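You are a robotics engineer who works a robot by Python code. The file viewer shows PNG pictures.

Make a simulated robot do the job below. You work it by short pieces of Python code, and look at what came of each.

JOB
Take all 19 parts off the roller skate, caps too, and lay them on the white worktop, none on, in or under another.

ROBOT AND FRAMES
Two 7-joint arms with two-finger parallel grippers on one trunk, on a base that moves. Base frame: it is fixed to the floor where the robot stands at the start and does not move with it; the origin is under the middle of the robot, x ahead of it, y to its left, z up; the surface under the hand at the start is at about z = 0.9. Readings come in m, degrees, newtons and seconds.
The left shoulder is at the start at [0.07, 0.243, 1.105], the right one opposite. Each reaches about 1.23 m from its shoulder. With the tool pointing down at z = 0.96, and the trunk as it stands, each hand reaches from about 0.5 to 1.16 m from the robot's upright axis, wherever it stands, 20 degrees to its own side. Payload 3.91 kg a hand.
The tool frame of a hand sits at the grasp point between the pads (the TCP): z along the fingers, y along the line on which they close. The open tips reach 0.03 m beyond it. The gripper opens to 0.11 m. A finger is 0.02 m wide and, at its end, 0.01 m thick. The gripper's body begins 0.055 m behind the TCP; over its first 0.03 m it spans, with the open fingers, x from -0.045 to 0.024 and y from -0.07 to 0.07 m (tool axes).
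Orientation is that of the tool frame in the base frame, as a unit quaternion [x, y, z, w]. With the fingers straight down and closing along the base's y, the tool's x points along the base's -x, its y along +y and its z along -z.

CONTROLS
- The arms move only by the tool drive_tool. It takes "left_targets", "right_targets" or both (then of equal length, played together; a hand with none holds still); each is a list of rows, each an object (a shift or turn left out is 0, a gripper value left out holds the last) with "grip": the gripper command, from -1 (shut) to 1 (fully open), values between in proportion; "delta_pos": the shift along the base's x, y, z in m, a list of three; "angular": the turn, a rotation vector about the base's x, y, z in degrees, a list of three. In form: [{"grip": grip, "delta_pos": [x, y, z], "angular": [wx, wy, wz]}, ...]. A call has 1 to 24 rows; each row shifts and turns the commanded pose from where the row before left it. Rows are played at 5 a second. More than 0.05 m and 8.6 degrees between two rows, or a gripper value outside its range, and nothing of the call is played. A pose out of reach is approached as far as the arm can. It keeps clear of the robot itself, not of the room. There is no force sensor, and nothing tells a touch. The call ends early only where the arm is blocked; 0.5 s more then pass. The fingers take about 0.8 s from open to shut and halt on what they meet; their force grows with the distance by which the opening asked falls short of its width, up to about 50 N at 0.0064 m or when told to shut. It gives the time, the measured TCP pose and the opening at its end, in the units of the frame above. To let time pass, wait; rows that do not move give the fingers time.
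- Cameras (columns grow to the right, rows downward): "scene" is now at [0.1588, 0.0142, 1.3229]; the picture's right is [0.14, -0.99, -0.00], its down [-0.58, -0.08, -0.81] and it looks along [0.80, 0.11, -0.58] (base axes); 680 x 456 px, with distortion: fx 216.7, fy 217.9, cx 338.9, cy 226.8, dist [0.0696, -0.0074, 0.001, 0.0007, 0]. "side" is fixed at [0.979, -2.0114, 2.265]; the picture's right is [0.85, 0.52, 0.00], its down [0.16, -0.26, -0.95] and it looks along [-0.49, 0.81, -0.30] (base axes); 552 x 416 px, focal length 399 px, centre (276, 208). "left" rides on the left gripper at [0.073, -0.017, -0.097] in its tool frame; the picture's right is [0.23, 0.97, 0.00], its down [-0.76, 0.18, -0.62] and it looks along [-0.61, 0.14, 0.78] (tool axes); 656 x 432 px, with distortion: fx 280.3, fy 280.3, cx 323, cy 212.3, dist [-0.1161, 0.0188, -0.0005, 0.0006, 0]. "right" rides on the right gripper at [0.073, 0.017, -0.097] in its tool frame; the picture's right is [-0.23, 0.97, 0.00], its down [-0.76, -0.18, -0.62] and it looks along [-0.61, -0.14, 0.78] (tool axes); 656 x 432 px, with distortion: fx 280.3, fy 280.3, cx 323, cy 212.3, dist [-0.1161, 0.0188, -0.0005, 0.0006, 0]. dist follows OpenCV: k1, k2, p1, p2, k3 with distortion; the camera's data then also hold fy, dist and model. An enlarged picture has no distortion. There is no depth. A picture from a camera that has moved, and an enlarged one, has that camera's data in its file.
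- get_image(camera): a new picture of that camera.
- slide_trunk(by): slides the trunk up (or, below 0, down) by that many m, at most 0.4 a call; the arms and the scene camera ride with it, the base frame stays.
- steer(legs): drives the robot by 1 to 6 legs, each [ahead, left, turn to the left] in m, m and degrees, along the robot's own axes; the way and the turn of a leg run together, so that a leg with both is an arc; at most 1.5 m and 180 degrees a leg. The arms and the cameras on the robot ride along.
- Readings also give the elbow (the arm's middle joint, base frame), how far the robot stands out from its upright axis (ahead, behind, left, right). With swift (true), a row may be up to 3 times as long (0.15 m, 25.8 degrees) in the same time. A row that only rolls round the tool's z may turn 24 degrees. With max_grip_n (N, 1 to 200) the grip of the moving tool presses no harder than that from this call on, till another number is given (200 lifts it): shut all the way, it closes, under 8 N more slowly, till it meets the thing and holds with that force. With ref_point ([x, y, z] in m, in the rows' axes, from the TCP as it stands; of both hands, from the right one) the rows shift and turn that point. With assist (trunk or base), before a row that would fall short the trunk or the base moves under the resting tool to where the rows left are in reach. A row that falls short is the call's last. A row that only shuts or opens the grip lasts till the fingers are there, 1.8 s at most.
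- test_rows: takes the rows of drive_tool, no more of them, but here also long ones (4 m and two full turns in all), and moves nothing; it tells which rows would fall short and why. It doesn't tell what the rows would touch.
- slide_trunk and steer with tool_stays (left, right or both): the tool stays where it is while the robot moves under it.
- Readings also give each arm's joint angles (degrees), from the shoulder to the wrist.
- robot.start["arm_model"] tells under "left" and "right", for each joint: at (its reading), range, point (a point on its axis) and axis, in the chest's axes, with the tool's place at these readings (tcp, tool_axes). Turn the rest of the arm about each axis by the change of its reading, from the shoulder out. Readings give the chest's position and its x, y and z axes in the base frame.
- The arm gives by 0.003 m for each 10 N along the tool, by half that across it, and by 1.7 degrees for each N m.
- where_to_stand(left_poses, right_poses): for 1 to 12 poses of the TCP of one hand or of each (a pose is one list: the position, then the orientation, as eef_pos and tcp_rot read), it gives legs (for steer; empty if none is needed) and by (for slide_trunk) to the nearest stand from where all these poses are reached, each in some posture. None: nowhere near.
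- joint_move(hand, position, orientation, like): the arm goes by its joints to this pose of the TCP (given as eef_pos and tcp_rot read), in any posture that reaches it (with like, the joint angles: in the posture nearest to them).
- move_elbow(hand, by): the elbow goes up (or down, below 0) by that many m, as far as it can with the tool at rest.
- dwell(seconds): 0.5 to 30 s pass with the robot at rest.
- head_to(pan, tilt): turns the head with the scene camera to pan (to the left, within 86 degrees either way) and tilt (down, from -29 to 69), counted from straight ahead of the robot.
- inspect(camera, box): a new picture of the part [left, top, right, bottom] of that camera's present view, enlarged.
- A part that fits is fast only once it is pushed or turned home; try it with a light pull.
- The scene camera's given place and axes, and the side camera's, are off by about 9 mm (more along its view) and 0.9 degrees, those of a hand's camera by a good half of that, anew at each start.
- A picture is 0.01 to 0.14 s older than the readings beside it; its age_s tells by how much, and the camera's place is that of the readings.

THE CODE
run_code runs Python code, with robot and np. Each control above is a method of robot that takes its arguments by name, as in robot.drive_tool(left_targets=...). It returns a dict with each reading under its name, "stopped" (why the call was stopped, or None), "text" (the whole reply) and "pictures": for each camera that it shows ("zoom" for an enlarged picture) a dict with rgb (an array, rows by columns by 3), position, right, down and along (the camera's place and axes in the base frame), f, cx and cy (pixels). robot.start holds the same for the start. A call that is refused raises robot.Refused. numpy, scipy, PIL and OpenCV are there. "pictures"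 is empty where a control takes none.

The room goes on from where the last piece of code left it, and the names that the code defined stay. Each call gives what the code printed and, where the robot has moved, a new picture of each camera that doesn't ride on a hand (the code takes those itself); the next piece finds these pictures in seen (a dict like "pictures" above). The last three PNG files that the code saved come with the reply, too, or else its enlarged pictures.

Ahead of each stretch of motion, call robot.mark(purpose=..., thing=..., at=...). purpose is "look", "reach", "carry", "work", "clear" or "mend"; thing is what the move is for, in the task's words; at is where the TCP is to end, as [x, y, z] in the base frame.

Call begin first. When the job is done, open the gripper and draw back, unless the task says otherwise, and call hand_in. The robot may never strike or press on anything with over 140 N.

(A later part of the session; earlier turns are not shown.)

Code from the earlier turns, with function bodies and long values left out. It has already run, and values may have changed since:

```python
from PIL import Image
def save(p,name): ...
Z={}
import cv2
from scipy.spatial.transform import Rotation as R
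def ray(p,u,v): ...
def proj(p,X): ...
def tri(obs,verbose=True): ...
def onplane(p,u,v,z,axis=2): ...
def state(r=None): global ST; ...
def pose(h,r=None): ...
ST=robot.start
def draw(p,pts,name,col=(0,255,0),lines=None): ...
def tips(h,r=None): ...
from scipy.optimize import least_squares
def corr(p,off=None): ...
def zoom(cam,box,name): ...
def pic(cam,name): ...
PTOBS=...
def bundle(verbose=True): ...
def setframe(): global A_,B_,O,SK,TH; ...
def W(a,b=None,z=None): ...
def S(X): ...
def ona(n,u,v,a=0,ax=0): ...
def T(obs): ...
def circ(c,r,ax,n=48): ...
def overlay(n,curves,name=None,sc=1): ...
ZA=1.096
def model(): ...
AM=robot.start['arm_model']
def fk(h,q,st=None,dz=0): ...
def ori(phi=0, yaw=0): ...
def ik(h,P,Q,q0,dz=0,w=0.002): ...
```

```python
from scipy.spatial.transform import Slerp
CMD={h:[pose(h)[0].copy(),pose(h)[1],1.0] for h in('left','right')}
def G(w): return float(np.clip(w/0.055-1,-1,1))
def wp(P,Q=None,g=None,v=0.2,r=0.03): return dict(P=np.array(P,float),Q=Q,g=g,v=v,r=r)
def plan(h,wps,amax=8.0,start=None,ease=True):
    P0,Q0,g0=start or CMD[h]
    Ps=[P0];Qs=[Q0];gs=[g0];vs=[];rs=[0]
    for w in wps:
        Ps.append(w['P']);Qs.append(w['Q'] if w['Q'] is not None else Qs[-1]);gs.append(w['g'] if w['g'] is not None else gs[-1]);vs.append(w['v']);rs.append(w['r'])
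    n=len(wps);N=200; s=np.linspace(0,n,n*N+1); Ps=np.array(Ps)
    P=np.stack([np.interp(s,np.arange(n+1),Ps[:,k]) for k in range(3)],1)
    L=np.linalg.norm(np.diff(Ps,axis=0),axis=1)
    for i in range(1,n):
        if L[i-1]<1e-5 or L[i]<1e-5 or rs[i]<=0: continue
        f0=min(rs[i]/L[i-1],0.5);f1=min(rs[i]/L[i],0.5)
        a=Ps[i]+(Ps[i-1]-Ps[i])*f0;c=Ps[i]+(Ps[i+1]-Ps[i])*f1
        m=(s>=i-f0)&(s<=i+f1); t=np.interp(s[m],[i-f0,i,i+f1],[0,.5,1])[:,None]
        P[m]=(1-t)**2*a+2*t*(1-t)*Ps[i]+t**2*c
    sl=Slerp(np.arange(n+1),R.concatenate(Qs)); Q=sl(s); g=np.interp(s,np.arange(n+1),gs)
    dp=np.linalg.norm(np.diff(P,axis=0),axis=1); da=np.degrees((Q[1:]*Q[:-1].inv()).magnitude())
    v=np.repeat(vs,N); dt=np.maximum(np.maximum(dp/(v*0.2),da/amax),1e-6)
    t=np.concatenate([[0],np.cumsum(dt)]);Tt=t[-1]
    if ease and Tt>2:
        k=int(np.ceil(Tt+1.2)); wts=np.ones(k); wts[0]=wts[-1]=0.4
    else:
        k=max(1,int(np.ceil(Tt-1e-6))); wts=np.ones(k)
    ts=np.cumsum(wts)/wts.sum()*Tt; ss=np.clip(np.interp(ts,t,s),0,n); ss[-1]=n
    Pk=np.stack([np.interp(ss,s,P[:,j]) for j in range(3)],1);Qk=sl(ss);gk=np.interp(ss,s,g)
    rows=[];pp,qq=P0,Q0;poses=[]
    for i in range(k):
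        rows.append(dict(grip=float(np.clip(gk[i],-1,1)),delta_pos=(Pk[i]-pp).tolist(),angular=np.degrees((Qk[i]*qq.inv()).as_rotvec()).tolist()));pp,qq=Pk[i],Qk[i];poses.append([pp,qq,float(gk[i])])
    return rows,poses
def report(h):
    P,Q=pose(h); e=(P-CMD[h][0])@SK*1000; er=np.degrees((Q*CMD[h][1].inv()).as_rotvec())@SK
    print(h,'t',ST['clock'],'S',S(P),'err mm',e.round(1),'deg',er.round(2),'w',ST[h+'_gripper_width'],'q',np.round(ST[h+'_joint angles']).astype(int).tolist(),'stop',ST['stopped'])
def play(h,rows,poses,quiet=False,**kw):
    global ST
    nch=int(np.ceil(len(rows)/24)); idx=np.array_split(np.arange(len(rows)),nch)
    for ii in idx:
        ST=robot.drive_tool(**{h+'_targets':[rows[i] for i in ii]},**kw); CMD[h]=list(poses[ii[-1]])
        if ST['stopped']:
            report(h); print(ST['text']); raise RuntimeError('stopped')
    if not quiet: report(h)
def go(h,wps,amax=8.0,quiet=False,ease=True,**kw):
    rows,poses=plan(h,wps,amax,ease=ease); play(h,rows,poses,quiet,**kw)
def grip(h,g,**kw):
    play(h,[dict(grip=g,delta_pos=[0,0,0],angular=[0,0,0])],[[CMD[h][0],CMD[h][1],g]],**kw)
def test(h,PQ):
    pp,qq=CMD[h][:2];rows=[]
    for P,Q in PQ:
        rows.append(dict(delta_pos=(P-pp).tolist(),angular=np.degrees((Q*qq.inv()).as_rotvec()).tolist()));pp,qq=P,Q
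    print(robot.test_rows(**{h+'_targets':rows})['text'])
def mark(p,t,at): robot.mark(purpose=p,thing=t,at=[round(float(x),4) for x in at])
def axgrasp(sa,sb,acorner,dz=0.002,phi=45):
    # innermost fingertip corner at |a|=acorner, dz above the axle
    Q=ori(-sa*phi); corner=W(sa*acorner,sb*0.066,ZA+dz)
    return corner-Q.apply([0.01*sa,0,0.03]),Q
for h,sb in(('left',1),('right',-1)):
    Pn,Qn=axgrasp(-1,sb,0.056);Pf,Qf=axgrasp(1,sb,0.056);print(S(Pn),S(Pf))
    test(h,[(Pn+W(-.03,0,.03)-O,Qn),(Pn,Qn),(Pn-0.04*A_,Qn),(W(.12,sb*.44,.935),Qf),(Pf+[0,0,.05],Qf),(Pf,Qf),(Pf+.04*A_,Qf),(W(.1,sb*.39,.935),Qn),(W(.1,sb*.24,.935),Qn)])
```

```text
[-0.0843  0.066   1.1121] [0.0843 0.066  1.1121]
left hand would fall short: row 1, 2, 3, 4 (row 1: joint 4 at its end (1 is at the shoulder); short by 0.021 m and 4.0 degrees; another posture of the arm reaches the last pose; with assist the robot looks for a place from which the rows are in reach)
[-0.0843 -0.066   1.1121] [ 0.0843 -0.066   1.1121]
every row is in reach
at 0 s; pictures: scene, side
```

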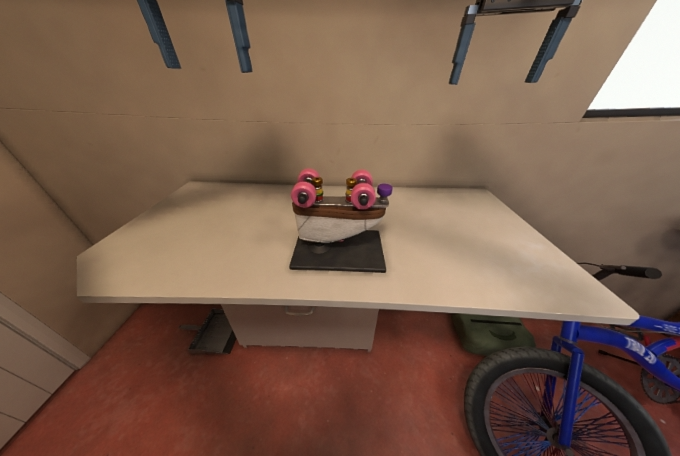

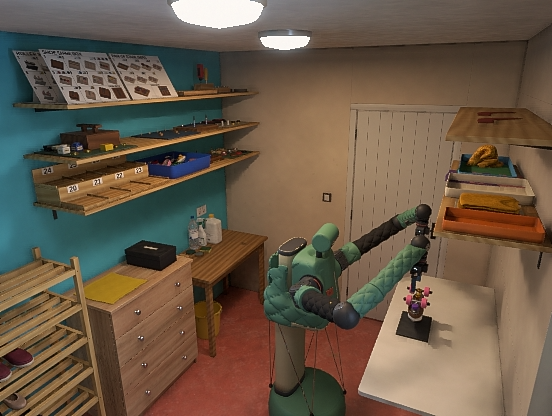

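```python
h='right'
Pn,Qn=axgrasp(-1,1,0.056);Pf,Qf=axgrasp(1,1,0.056)
test(h,[(Pn+W(-.03,0,.03)-O,Qn),(Pn,Qn),(Pn-0.04*A_,Qn),(W(.12,-.44,.935),Qf),(Pf+[0,0,.05],Qf),(Pf,Qf),(Pf+.04*A_,Qf),(W(.1,-.39,.935),Qn),(W(.1,-.24,.935),Qn),(W(0.02,-.24,.935),Qn),(W(0.02,-.5,.935),Qn),(W(0.12,-.24,.935),Qf),(W(-.05,-.24,.935),Qf)])
test('left',[(W(0,.04,1.2),ori(0,0)),(W(0,.04,1.09),ori(0,0)),(W(0,-.04,1.09),ori(0,0)),(W(0,-.04,1.2),ori(0,0)),(W(0,.25,.93),ori(0,0)),(W(-.08,.25,.93),ori(0,0)),(W(.1,.45,.93),ori(0,0)),(W(0,.04,1.14),ori(0,90)),(W(0,.04,1.14),ori(0,-90))])
```

```text
every row is in reach
every row is in reach
at 0 s; pictures: scene, side
```

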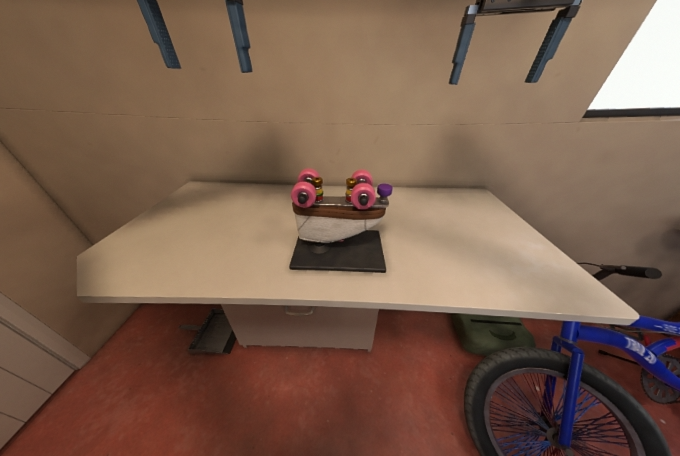

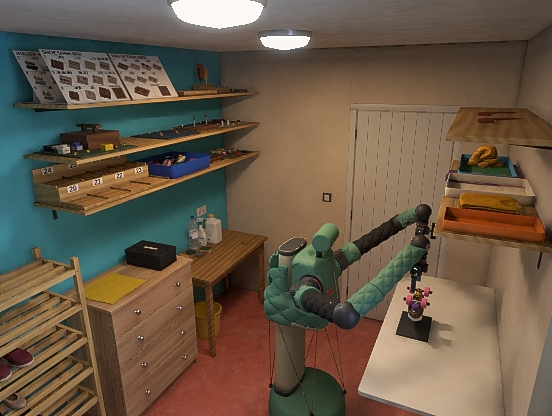

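```python
h='right'
P,Q=axgrasp(-1,-1,0.056)
mark('reach','near toe axle cap',P)
pre=P+Q.apply([0,0,-0.03])
go(h,[wp(P+Q.apply([0,0,-0.09]),Q,G(0.04),v=0.22,r=0.05),wp(pre,Q,v=0.12)])
p=pic('right','r1')
uv=proj(corr(p),W(-0.06,-0.066,ZA))[0]
zoom('right',[uv[0]-90,uv[1]-60,uv[0]+90,uv[1]+60],'r1z'); overlay('r1z',model())
```

```text
right t 3.5 S [-0.1061 -0.0674  1.1368] err mm [-0.6 -1.4  3.4] deg [0.06 0.03 0.25] w 0.04 q [122, 31, -94, 139, -107, 88, -76] stop None
at 3 s; pictures: scene, side, r1.png, r1z.png, r1z_o.png
```

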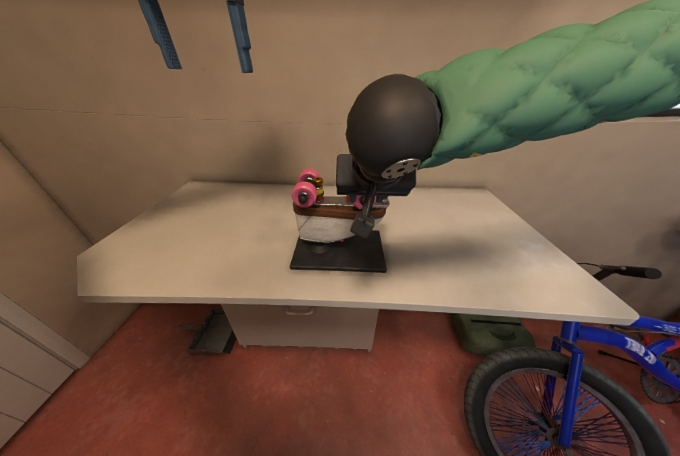

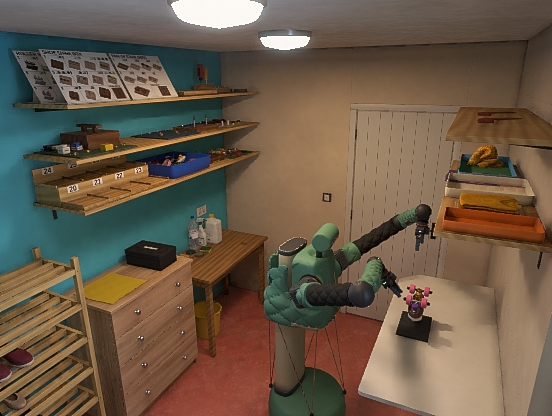

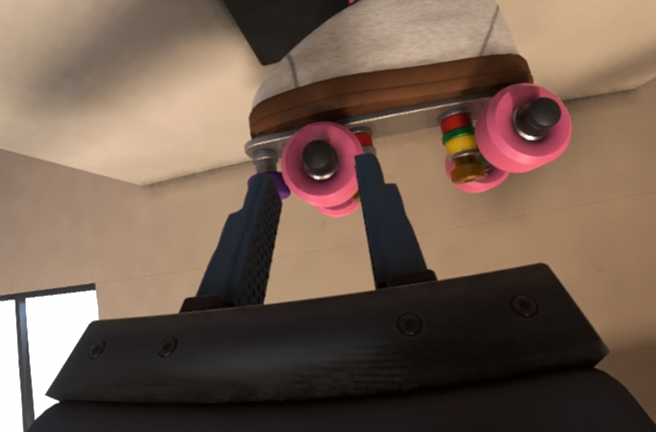

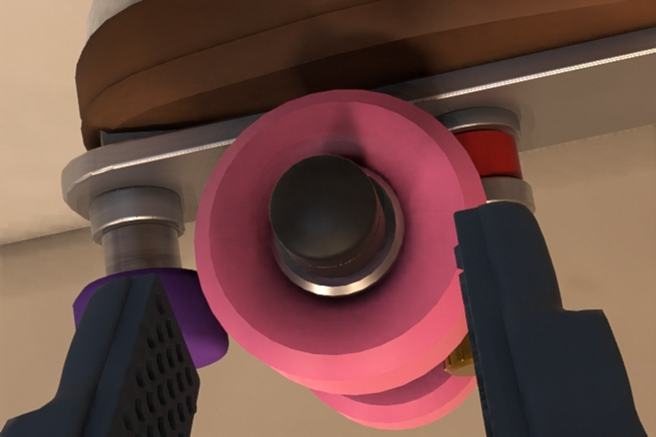

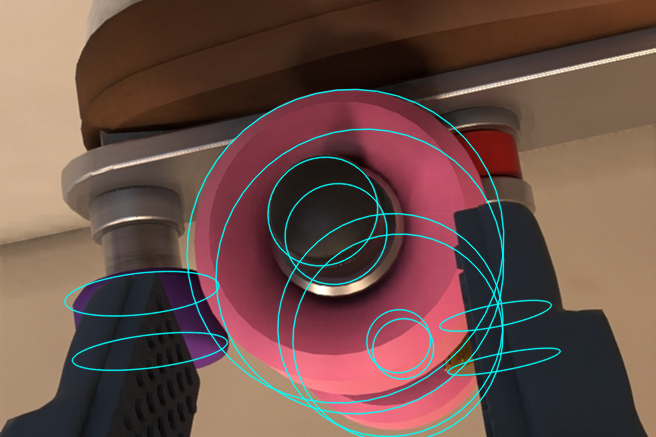

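```python
REL={}
for h_,n in(('left','l0'),('right','r0')):
    P_,Q_=pose(h_,robot.start);p=Z[n]
    REL[h_]=(Q_.inv().apply(p['position']-P_),Q_.inv()*R.from_matrix(np.stack([p['right'],p['down'],p['along']],1)))
    print(REL[h_][0],REL[h_][1].as_matrix())
def campose(h,p=None):
    p=p or robot.get_image(camera=h)['pictures'][h]
    Q=R.from_matrix(np.stack([p['right'],p['down'],p['along']],1))*REL[h][1].inv()
    return p['position']-Q.apply(REL[h][0]),Q
for p in (Z['r1'],Z['r1z'],None):
    P_,Q_=campose('right',p); print((P_-CMD['right'][0])@SK*1000,np.degrees((Q_*CMD['right'][1].inv()).as_rotvec()))
print(ST['text'])
r=robot.test_rows(right_targets=[dict(delta_pos=[0,0,0])]);print(r.keys())
zoom('right',[430,70,590,200],'r1h'); overlay('r1h',model())
```

```text
[ 0.0746 -0.0163 -0.0963] [[ 0.2261 -0.7604 -0.6088]
 [ 0.9741  0.178   0.1394]
 [ 0.0023 -0.6245  0.781 ]]
[ 0.073   0.0179 -0.0985] [[-0.2256 -0.7626 -0.6063]
 [ 0.9742 -0.177  -0.1399]
 [-0.0006 -0.6222  0.7828]]
[-0.0609 -0.3245  2.7941] [ 0.1344 -0.0094  0.0447]
[-0.0609 -0.3245  2.7941] [ 0.1344 -0.0094  0.0447]
[-0.0609 -0.3245  2.7941] [ 0.1344 -0.0094  0.0447]
clock: 3.5
left_eef_pos: [0.5786, 0.2796, 1.3378]
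left_tcp_rot: [-0.001, 1.0, -0.001, -0.002]
left_gripper_width: 0.1102
left_joint angles: [124.1, 54.8, -81.5, 110.2, 123.4, -115.2, 64.6]
left_elbow: [0.3487, 0.6625, 1.3]
right_eef_pos: [0.5358, 0.009, 1.1368]
right_tcp_rot: [-0.047, 0.923, 0.02, 0.382]
right_gripper_width: 0.04
right_joint angles: [121.9, 31.3, -93.8, 139.2, -106.9, 87.7, -75.9]
right_elbow: [0.4801, -0.4923, 1.3553]
right joints allow a turn about the tool's z of: [260.0, -100.0]
trunk travel left (down, up): [-0.55, 0.39]
robot x, y, heading: [-0.0005, 0.0015, -0.2]
stands out: [0.64, 0.27, 0.753, 0.567]
chest position: [0.008, 0.001, 1.104]
chest axes: [[1.0, 0.0, -0.0079], [0.0, 1.0, -0.0018], [0.0079, 0.0018, 1.0]]
head pan, tilt: [7.8, 35.2]
dict_keys(['stopped', 'text', 'every row is in reach', 'pictures'])
at 3 s; pictures: scene, side, r1h.png, r1h_o.png
```

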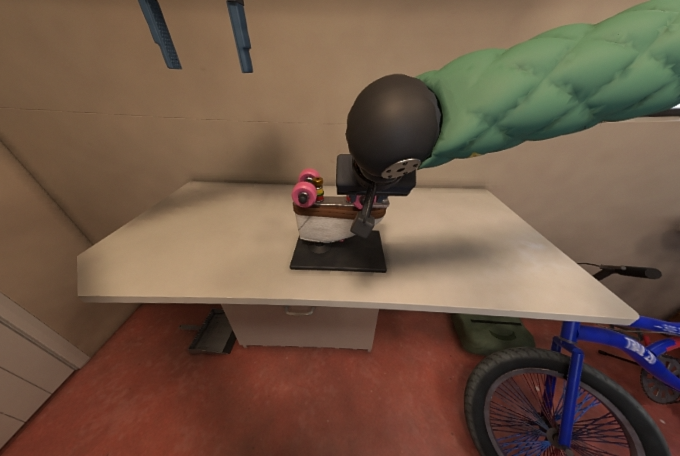

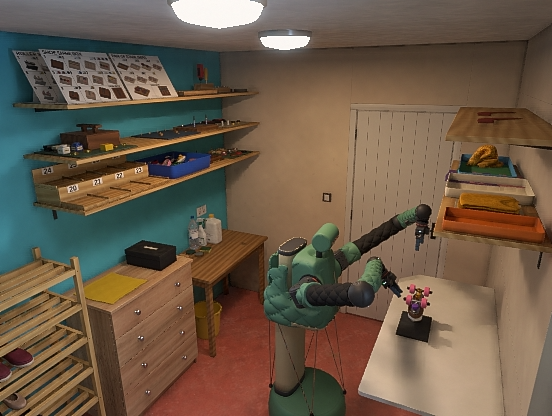

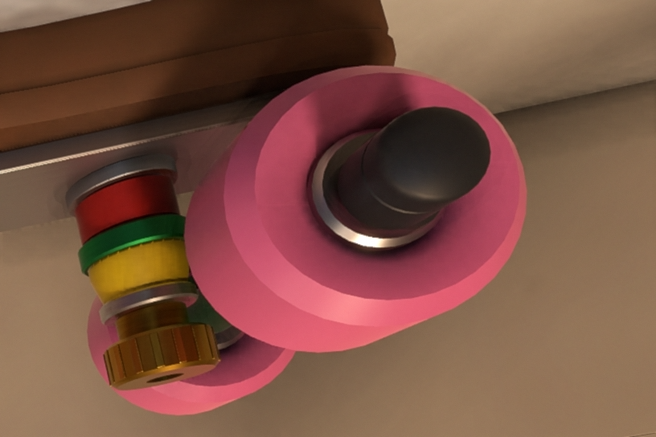

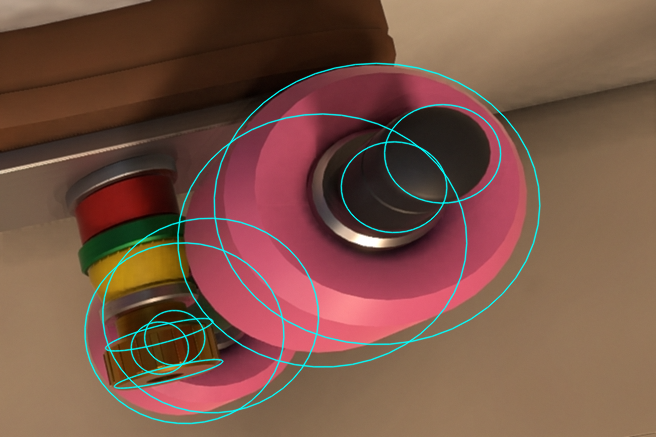

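```python
REL['left']=(np.array([0.073,-0.017,-0.097]),REL['left'][1]);REL['right']=(np.array([0.073,0.017,-0.097]),REL['right'][1])
def meas(h):
    P1,Q1=pose(h);P2,Q2=campose(h); return (P1+P2)/2,R.concatenate([Q1,Q2]).mean()
def sync(h,gain=0.5,rg=0.3):
    P,Q=meas(h); e=P-CMD[h][0]; er=(Q*CMD[h][1].inv()).as_rotvec()
    print('sync',(e@SK*1000).round(1),np.degrees(er@SK).round(2))
    CMD[h][0]=CMD[h][0]+gain*e; CMD[h][1]=R.from_rotvec(rg*er)*CMD[h][1]
h='right'; sync(h,0.7)
ZA=1.0955
P,Q=axgrasp(-1,-1,0.056)
go(h,[wp(P,Q,G(0.034),v=0.07)])
sync(h,0.3)
grip(h,-1,max_grip_n=25)
def look(h,name,X,hw=90):
    p=pic(h,name+'f'); uv=proj(corr(p),X)[0]; H,Wd=p['rgb'].shape[:2]
    hh=hw*2/3; u=np.clip(uv[0],hw,Wd-hw); v=np.clip(uv[1],hh,H-hh)
    import os; os.remove(name+'f.png')
    return zoom(h,[u-hw,v-hh,u+hw,v+hh],name)
look('right','a1',W(-0.06,-0.066,ZA));zoom('left',[50,20,270,165],'a2');zoom('side',[385,270,445,325],'a3')
```

```text
sync [-0.9 -0.4  3.7] [0.1  0.   0.15]
right t 5.2 S [-0.0834 -0.0674  1.1103] err mm [ 0.9 -1.4 -1.3] deg [-0.25  0.3   0.12] w 0.0338 q [119, 31, -96, 138, -111, 87, -76] stop None
sync [-0.1 -0.8 -0.2] [-0.23  0.24  0.1 ]
right t 6.2 S [-0.0846 -0.0661  1.1114] err mm [-0.3  0.1 -0.2] deg [ 0.02 -0.04  0.18] w 0.0173 q [120, 31, -97, 138, -111, 86, -76] stop None
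at 6 s; pictures: scene, side, a1.png, a2.png, a3.png
```

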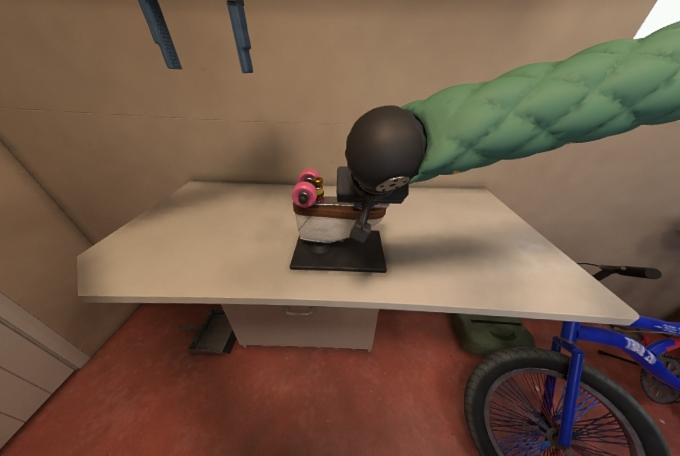

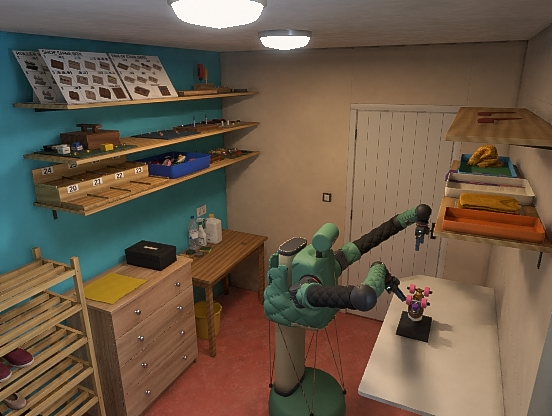

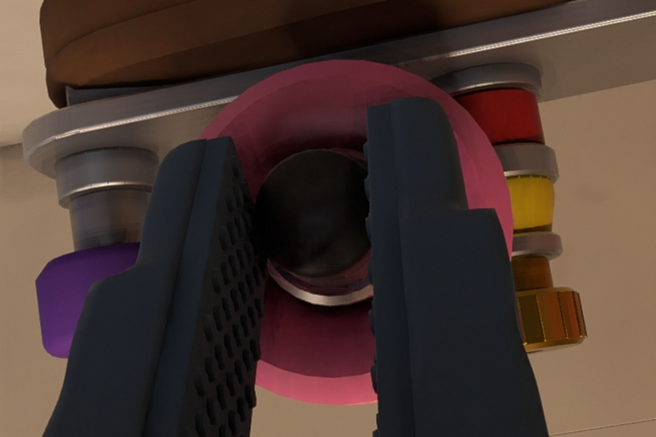

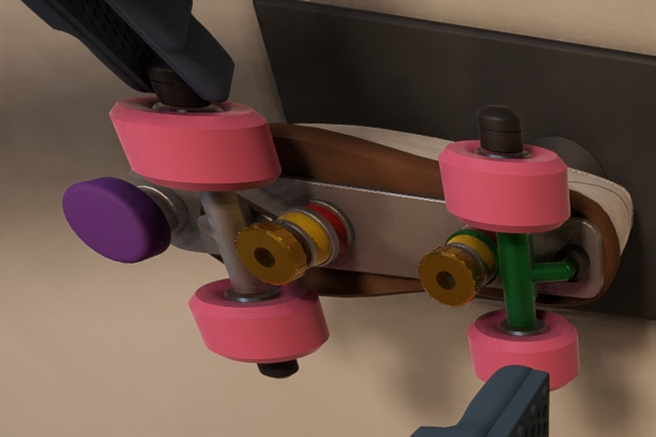

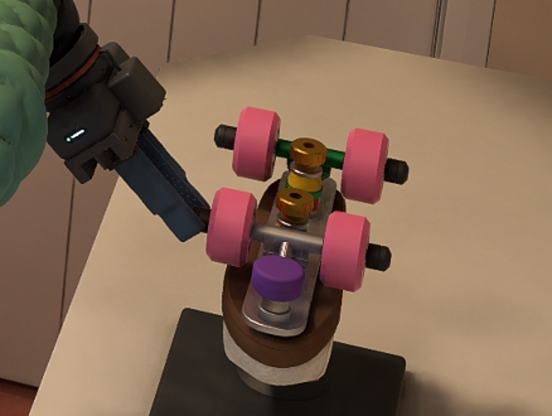

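```python
P0=CMD[h][0].copy()
mark('work','near toe axle cap',P0-0.035*A_)
go(h,[wp(P0-0.008*A_,v=0.012)],ease=False)
sync(h,0,0)
zoom('left',[50,20,270,165],'a2');zoom('side',[385,270,445,325],'a3')
```

```text
right t 7.3 S [-0.0925 -0.0673  1.1094] err mm [-0.1 -1.  -2.2] deg [-0.04  0.07  0.03] w 0.0173 q [120, 31, -96, 139, -110, 87, -75] stop None
sync [-0.6 -0.9 -1. ] [ 0.03 -0.01 -0.  ]
at 7 s; pictures: scene, side, a2.png, a3.png
```

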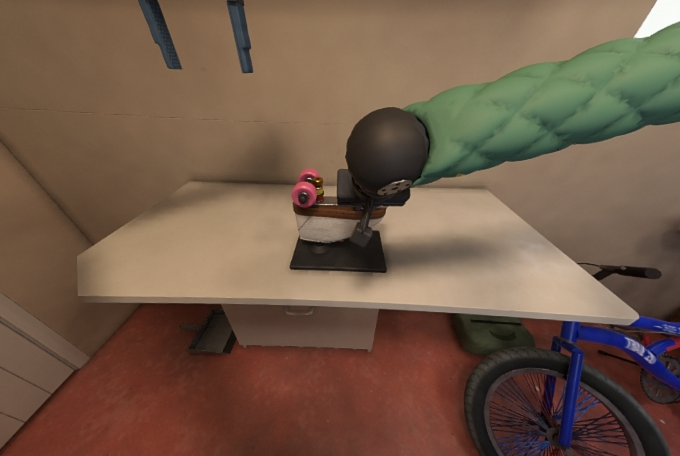

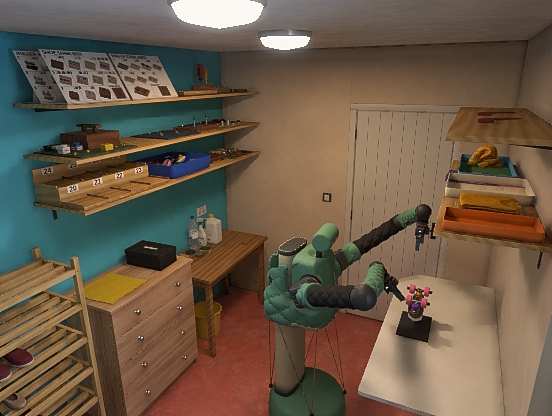

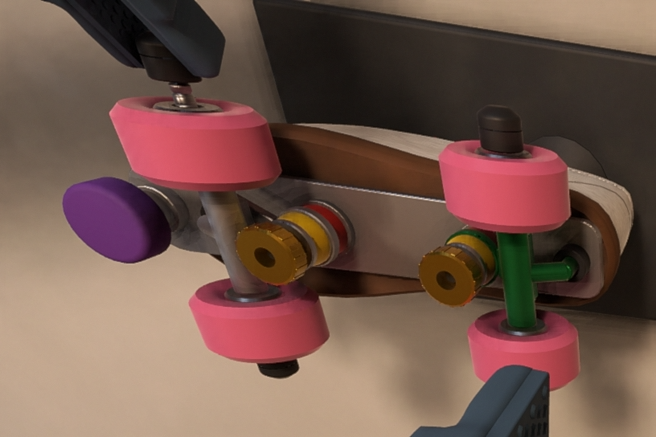

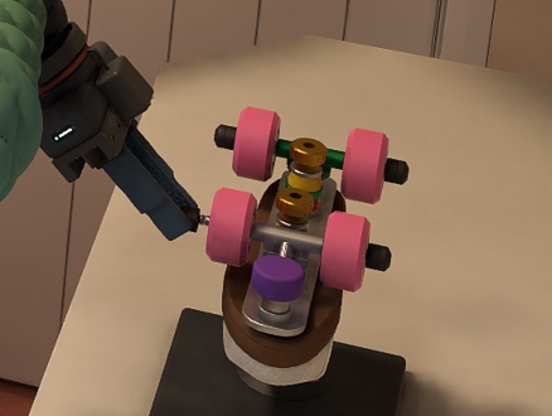

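```python
def axplace(sa,sb,acorner,abase,spot,dz=0.002,zt=0.9):
    Pg,Qg=axgrasp(sa,sb,acorner,dz); Bg=W(sa*abase,sb*0.066,ZA)
    Rf=R.from_rotvec(B_*np.radians(-90*sa))
    return W(spot[0],spot[1],zt)+Rf.apply(Pg-Bg),Rf*Qg
UP=np.array([0,0,1.])
Pp,Qp=axplace(-1,-1,0.056,0.0525,(-0.07,-0.47)); print(S(Pp),Qp.apply([0,0,1])@SK)
go(h,[wp(P0-0.026*A_,v=0.04)],quiet=True)
mark('carry','near toe axle cap',Pp)
go(h,[wp(W(-0.115,-0.17,1.10),ori(22),v=0.22,r=0.06),wp(Pp+0.05*UP,Qp,v=0.22,r=0.04),wp(Pp+0.006*UP,v=0.08)])
sync(h,0.4)
def sidez(X,name,hw=23):
    p=Z['sd0'];uv=proj(corr(p),X)[0]; return zoom('side',[uv[0]-hw*2,uv[1]-hw*1.5,uv[0]+hw*2,min(uv[1]+hw*1.5,416)],name)
def scz(X,name,hw=50):
    r=robot.get_image(camera='scene');p=r['pictures']['scene'];p['cam']='scene';uv=proj(corr(p),X)[0]; return zoom('scene',[uv[0]-hw,uv[1]-hw*2/3,uv[0]+hw,uv[1]+hw*2/3],name)
X=W(-0.07,-0.47,0.91)
look('right','a1',X);scz(X,'a2',35);sidez(X,'a3',15)
```

```text
[-0.0539 -0.47    0.9318] [-0.7071 -0.     -0.7071]
right t 12.7 S [-0.0535 -0.4696  0.936 ] err mm [ 0.3  0.4 -1.8] deg [-0.18  0.08 -0.06] w 0.0173 q [108, 58, -117, 105, -56, 112, -139] stop None
sync [ 0.8  1.3 -1.3] [-0.24  0.07 -0.12]
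at 13 s; pictures: scene, side, a1.png, a2.png, a3.png
```

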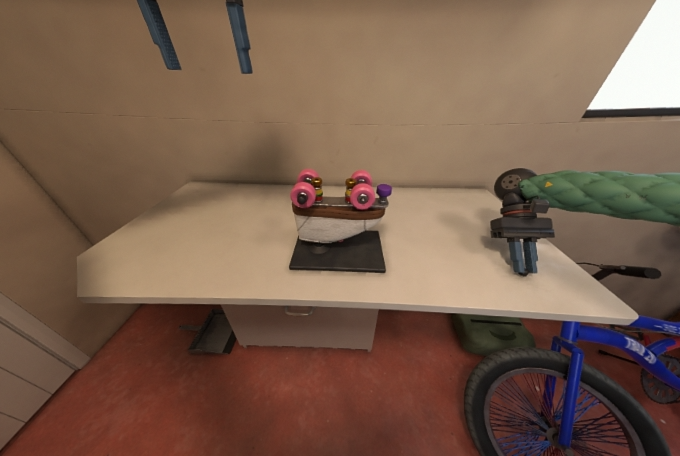

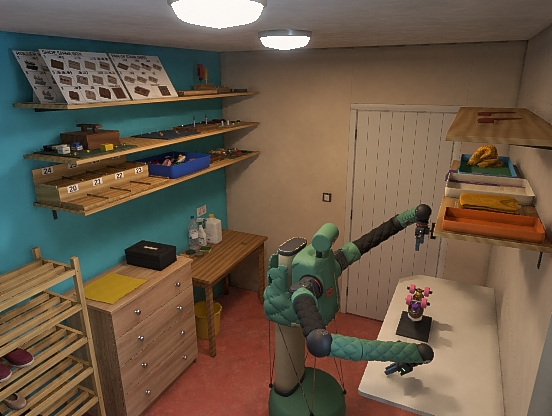

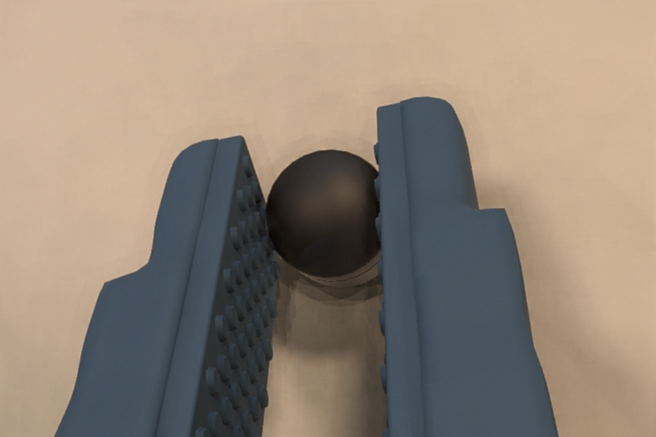

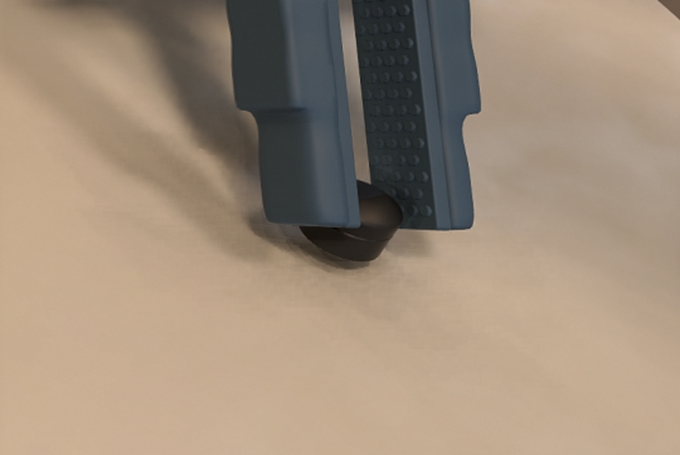

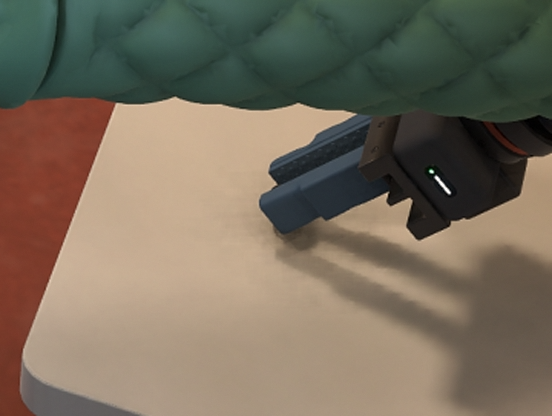

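```python
go(h,[wp(Pp-0.0003*UP,v=0.02)]); sync(h,0,0)
look('right','a1',X);scz(X,'a2',35);sidez(X,'a3',15)
```

```text
right t 13.5 S [-0.0555 -0.4711  0.9309] err mm [-1.6 -1.1 -0.6] deg [-0.05  0.06 -0.18] w 0.0173 q [108, 58, -117, 105, -56, 112, -139] stop None
sync [-1.   0.   0.2] [-0.12  0.04 -0.18]
at 14 s; pictures: scene, side, a1.png, a2.png, a3.png
```

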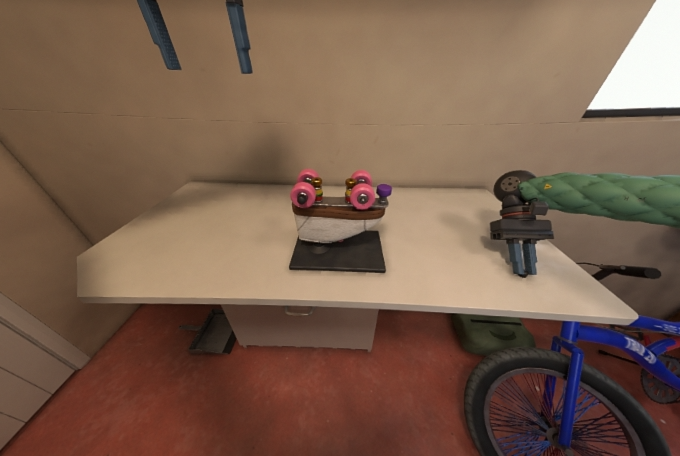

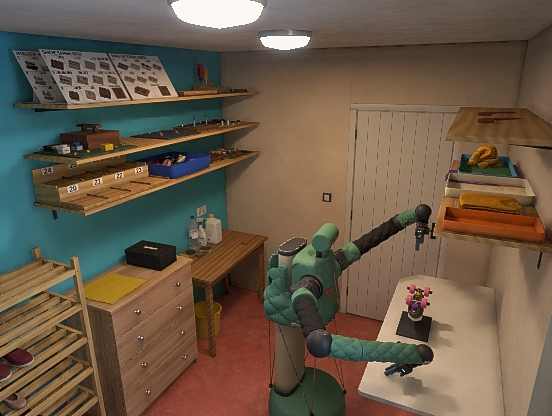

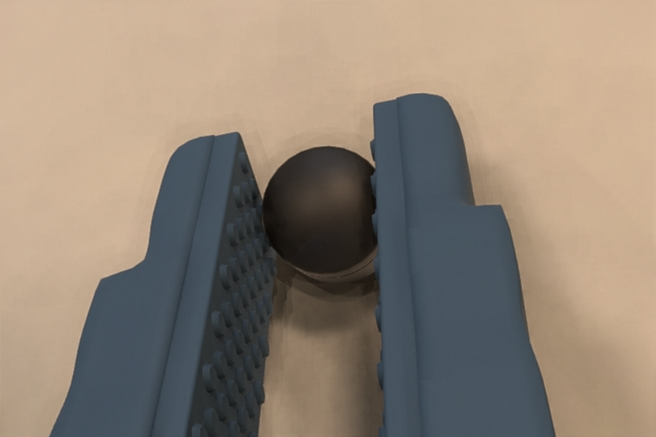

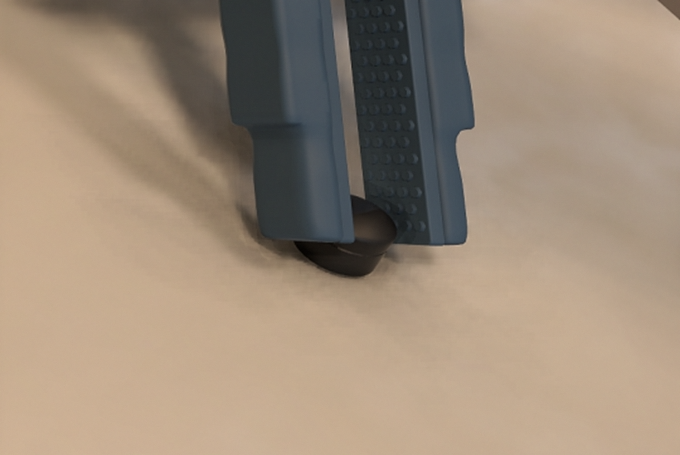

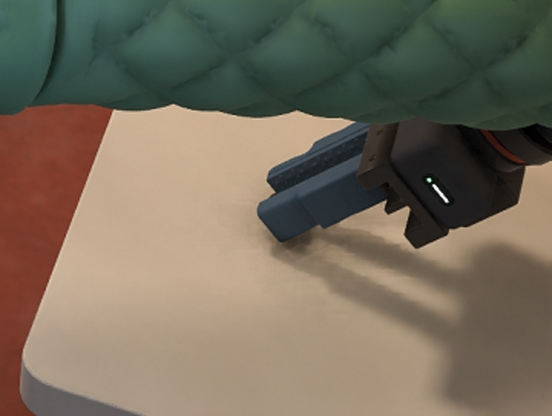

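```python
s0=Z['a3']; h0=Z['a1']
go(h,[wp(Pp-0.0023*UP,v=0.01)]); sync(h,0,0)
look('right','a1',X);scz(X,'a2',35);sidez(X,'a3',15)
def shift(p0,p1,box):
    x0,y0,x1,y1=box
    a=cv2.cvtColor(p0['rgb'],cv2.COLOR_RGB2GRAY).astype(np.float32);b=cv2.cvtColor(p1['rgb'],cv2.COLOR_RGB2GRAY).astype(np.float32)
    m=cv2.matchTemplate(b,a[y0:y1,x0:x1],cv2.TM_CCOEFF_NORMED); _,mx,_,(u,v)=cv2.minMaxLoc(m)
    du=(m[v,u+1]-m[v,u-1])/(2*(2*m[v,u]-m[v,u+1]-m[v,u-1]));dv=(m[v+1,u]-m[v-1,u])/(2*(2*m[v,u]-m[v+1,u]-m[v-1,u]))
    return np.array([u+du-x0-(p1['cx']-p0['cx']),v+dv-y0-(p1['cy']-p0['cy'])]),mx
print(shift(s0,Z['a3'],(250,150,350,235)),proj(corr(s0),X-0.002*UP)-proj(corr(s0),X))
print(shift(h0,Z['a1'],(280,135,370,300)),shift(h0,Z['a1'],(380,80,520,230)))
```

```text
right t 14.0 S [-0.0555 -0.471   0.9308] err mm [-1.6 -1.   1.3] deg [ 0.    0.2  -0.07] w 0.0173 q [108, 58, -117, 105, -56, 112, -139] stop None
sync [-1.   0.1  2. ] [-0.06  0.15 -0.13]
(array([-0.8111,  0.312 ], dtype=float32), 0.9968551397323608) [[-0.3132  3.1359]]
(array([-0.0343, -0.0116], dtype=float32), 0.9992535710334778) (array([ 0.0144, -0.0105], dtype=float32), 0.9996504187583923)
at 14 s; pictures: scene, side, a1.png, a2.png, a3.png
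```

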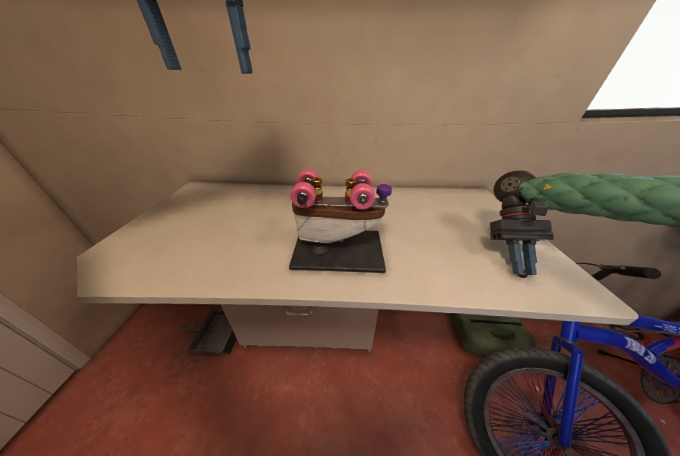

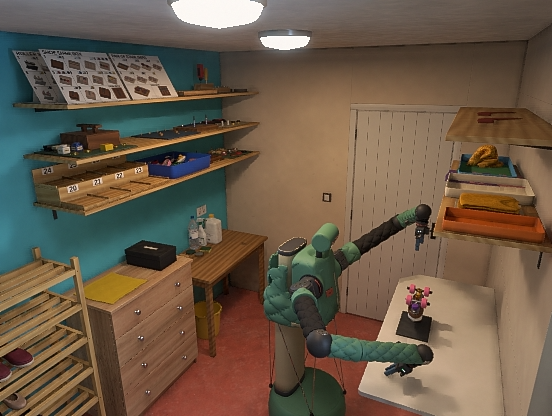

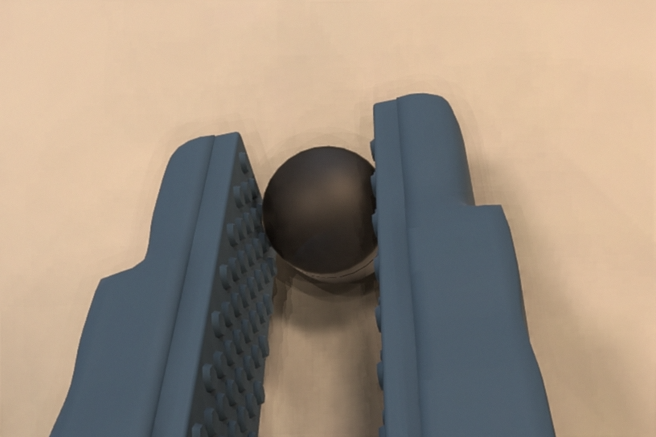

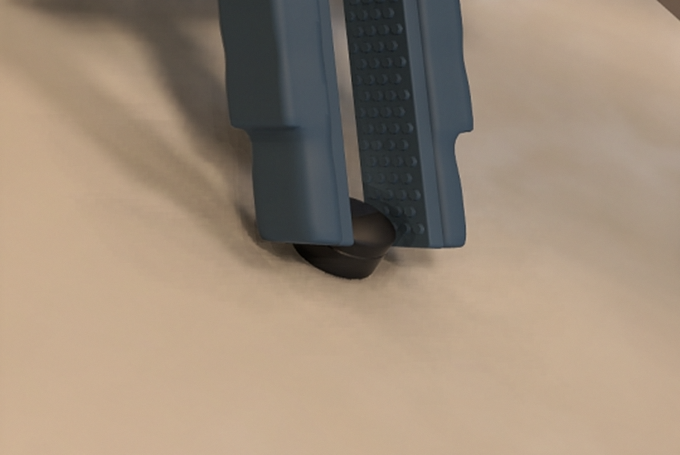

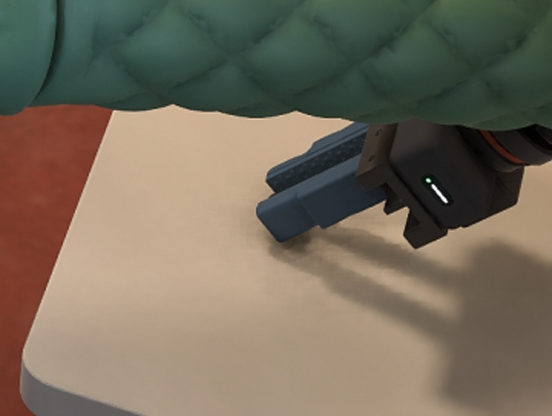

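```python
def release(h,w,what,Pend):
    mark('clear',what,Pend)
    P=CMD[h][0]
    rows=[dict(grip=G(w),delta_pos=[0,0,0],angular=[0,0,0])]
    play(h,rows,[[P,CMD[h][1],G(w)]],quiet=True)
release(h,0.036,'near toe axle cap',Pp+0.04*UP)
P,Q=axgrasp(1,-1,0.056)
mark('reach','far toe axle cap',P)
pre=P+Q.apply([0,0,-0.025])
go(h,[wp(Pp+W(0.01,0,0.045)-O,v=0.12,r=0.03),wp(pre+W(0.025,-0.03,0.025)-O,Q,v=0.22,r=0.04),wp(pre,v=0.1)])
sync(h,0.4)
def model():
    C=[]
    for sb in(-1,1):
        for sa in(-1,1):
            C+=[circ([sa*0.029,sb*0.066,ZA],0.027,'a'),circ([sa*0.048,sb*0.066,ZA],0.027,'a'),circ([sa*0.066,sb*0.066,ZA],0.0087,'a'),circ([sa*0.0525,sb*0.066,ZA],0.0087,'a')]
        C+=[circ([0,sb*0.04,1.1155],0.0125,'z'),circ([0,sb*0.04,1.105],0.0125,'z')]
    C+=[circ([0,-0.12,1.098],0.018,'z'),circ([0,-0.12,1.084],0.018,'z')]
    return C
look('right','a1',W(0.02,-0.066,ZA),110);overlay('a1',model());scz(X,'a2',35)
```

```text
right t 19.1 S [ 0.1004 -0.066   1.1283] err mm [-1.6  0.  -1. ] deg [ 0.02 -0.03 -0.15] w 0.0361 q [114, 16, -109, 78, -29, 111, -124] stop None
sync [-1.4  0.4 -0.9] [-0.11 -0.09 -0.16]
at 19 s; pictures: scene, side, a1.png, a1_o.png, a2.png
```

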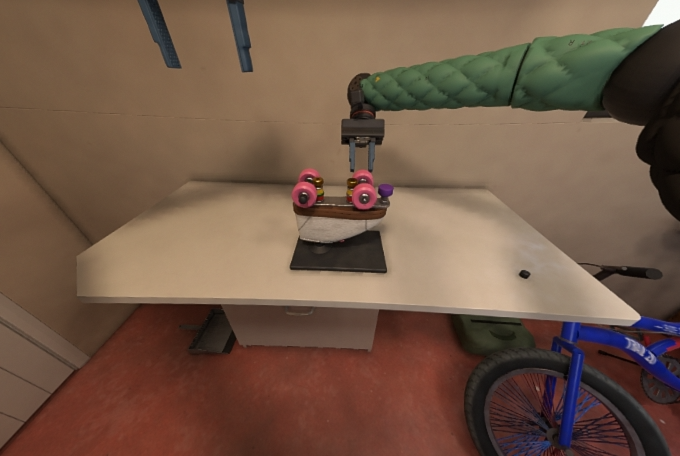

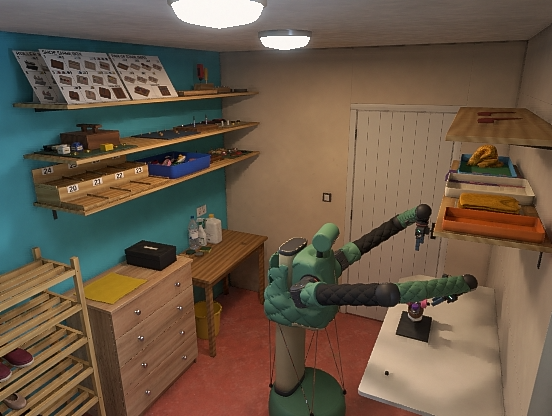

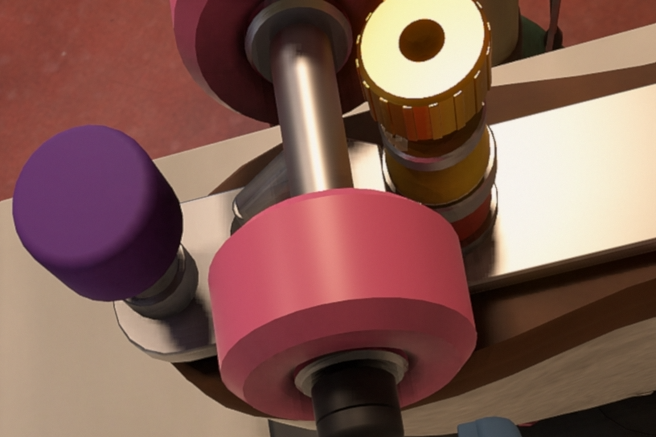

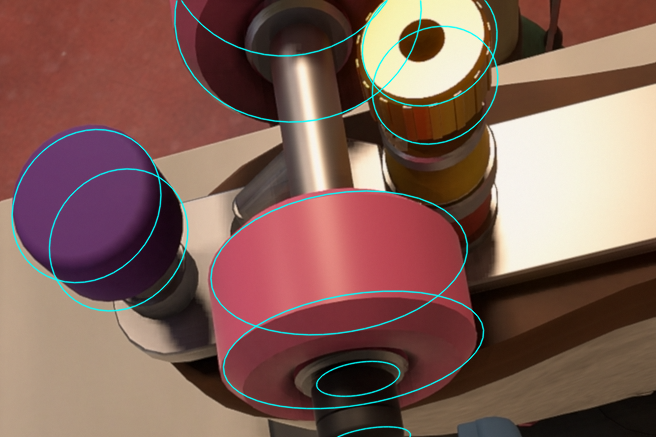

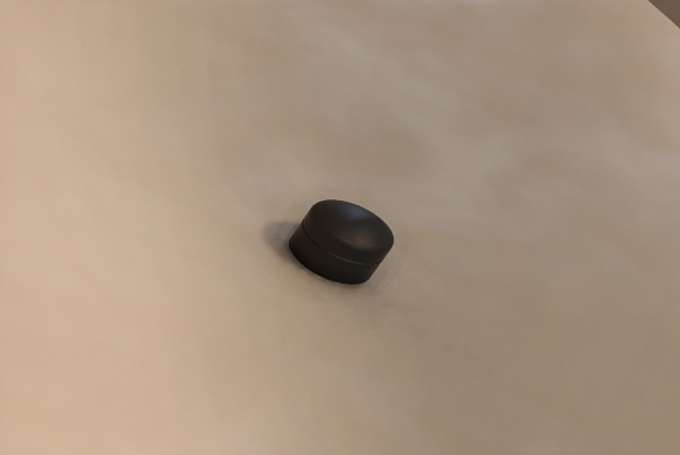

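```python
PTOBS['tn'].append(('b1',422,41)); Z['b1']=Z['a1']
def pulloff(h,sa,P,Q,what,dist,wopen,force=25,vslow=0.015):
    go(h,[wp(P,Q,G(wopen),v=0.07)],quiet=True)
    grip(h,-1,max_grip_n=force)
    mark('work',what,P+sa*dist*A_)
    go(h,[wp(P+sa*0.007*A_,v=vslow,r=0),wp(P+sa*dist*A_,v=0.05)])
pulloff(h,1,P,Q,'far toe axle cap',0.026,0.034)
look('right','a1',W(0.07,-0.066,ZA),90);zoom('left',[50,20,270,165],'a2')
```

```text
right t 21.7 S [ 0.0829 -0.0652  1.1109] err mm [-1.4  0.8 -0.7] deg [ 0.07  0.11 -0.04] w 0.017 q [114, 17, -110, 81, -29, 109, -124] stop None
right t 23.4 S [ 0.1089 -0.0667  1.1113] err mm [-1.4 -0.7 -0.3] deg [0.12 0.11 0.06] w 0.017 q [113, 15, -110, 76, -30, 111, -126] stop None
at 23 s; pictures: scene, side, a1.png, a2.png
```

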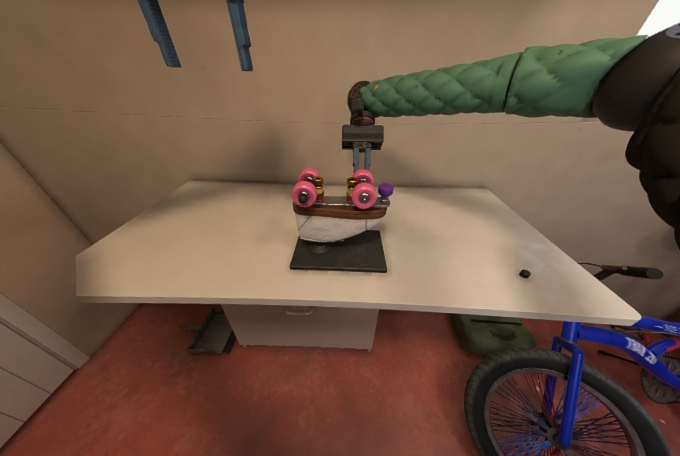

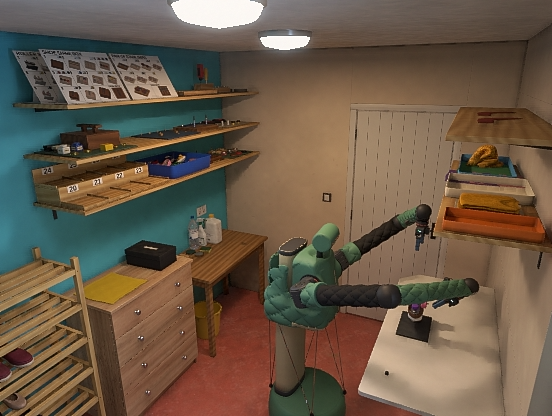

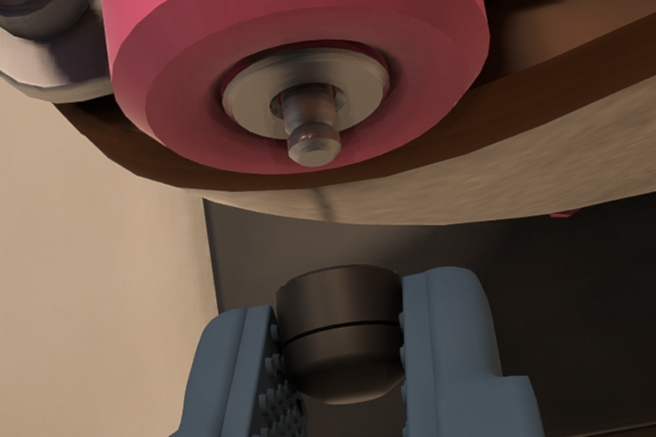

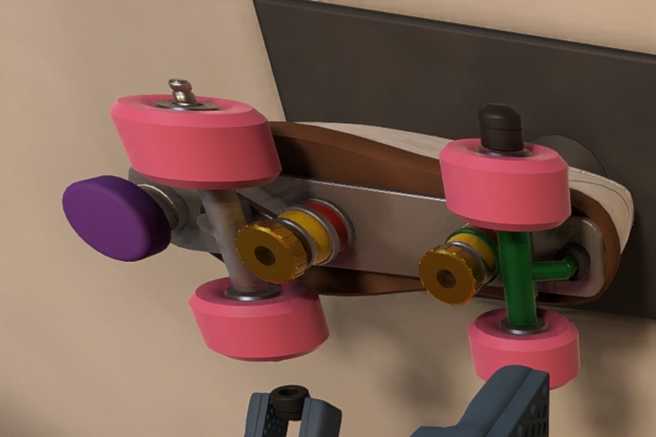

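```python
def setdown(h,what,Pp,Qp,via,w,gap=0.008):
    mark('carry',what,Pp)
    go(h,via+[wp(Pp+0.05*UP,Qp,v=0.22,r=0.04),wp(Pp+gap*UP,v=0.08)],quiet=True)
    sync(h,0.5)
    go(h,[wp(Pp-0.0005*UP,v=0.025)]); sync(h,0,0)
Pp,Qp=axplace(1,-1,0.056,0.054,(0.12,-0.47))
setdown(h,'far toe axle cap',Pp,Qp,[wp(W(0.125,-0.17,1.10),ori(-22),v=0.22,r=0.06)],0.036)
X=W(0.12,-0.47,0.91)
look('right','a1',X);sidez(X,'a3',15)
```

```text
sync [-2.7  0.9  0.1] [ 0.26 -0.24  0.33]
right t 28.3 S [ 0.1049 -0.471   0.9291] err mm [ 1.  -1.  -0.7] deg [ 0.22 -0.16  0.14] w 0.017 q [115, 67, -124, 119, -128, 47, -116] stop None
sync [-0.  -0.3  0.2] [ 0.28 -0.16  0.13]
at 28 s; pictures: scene, side, a1.png, a3.png
```

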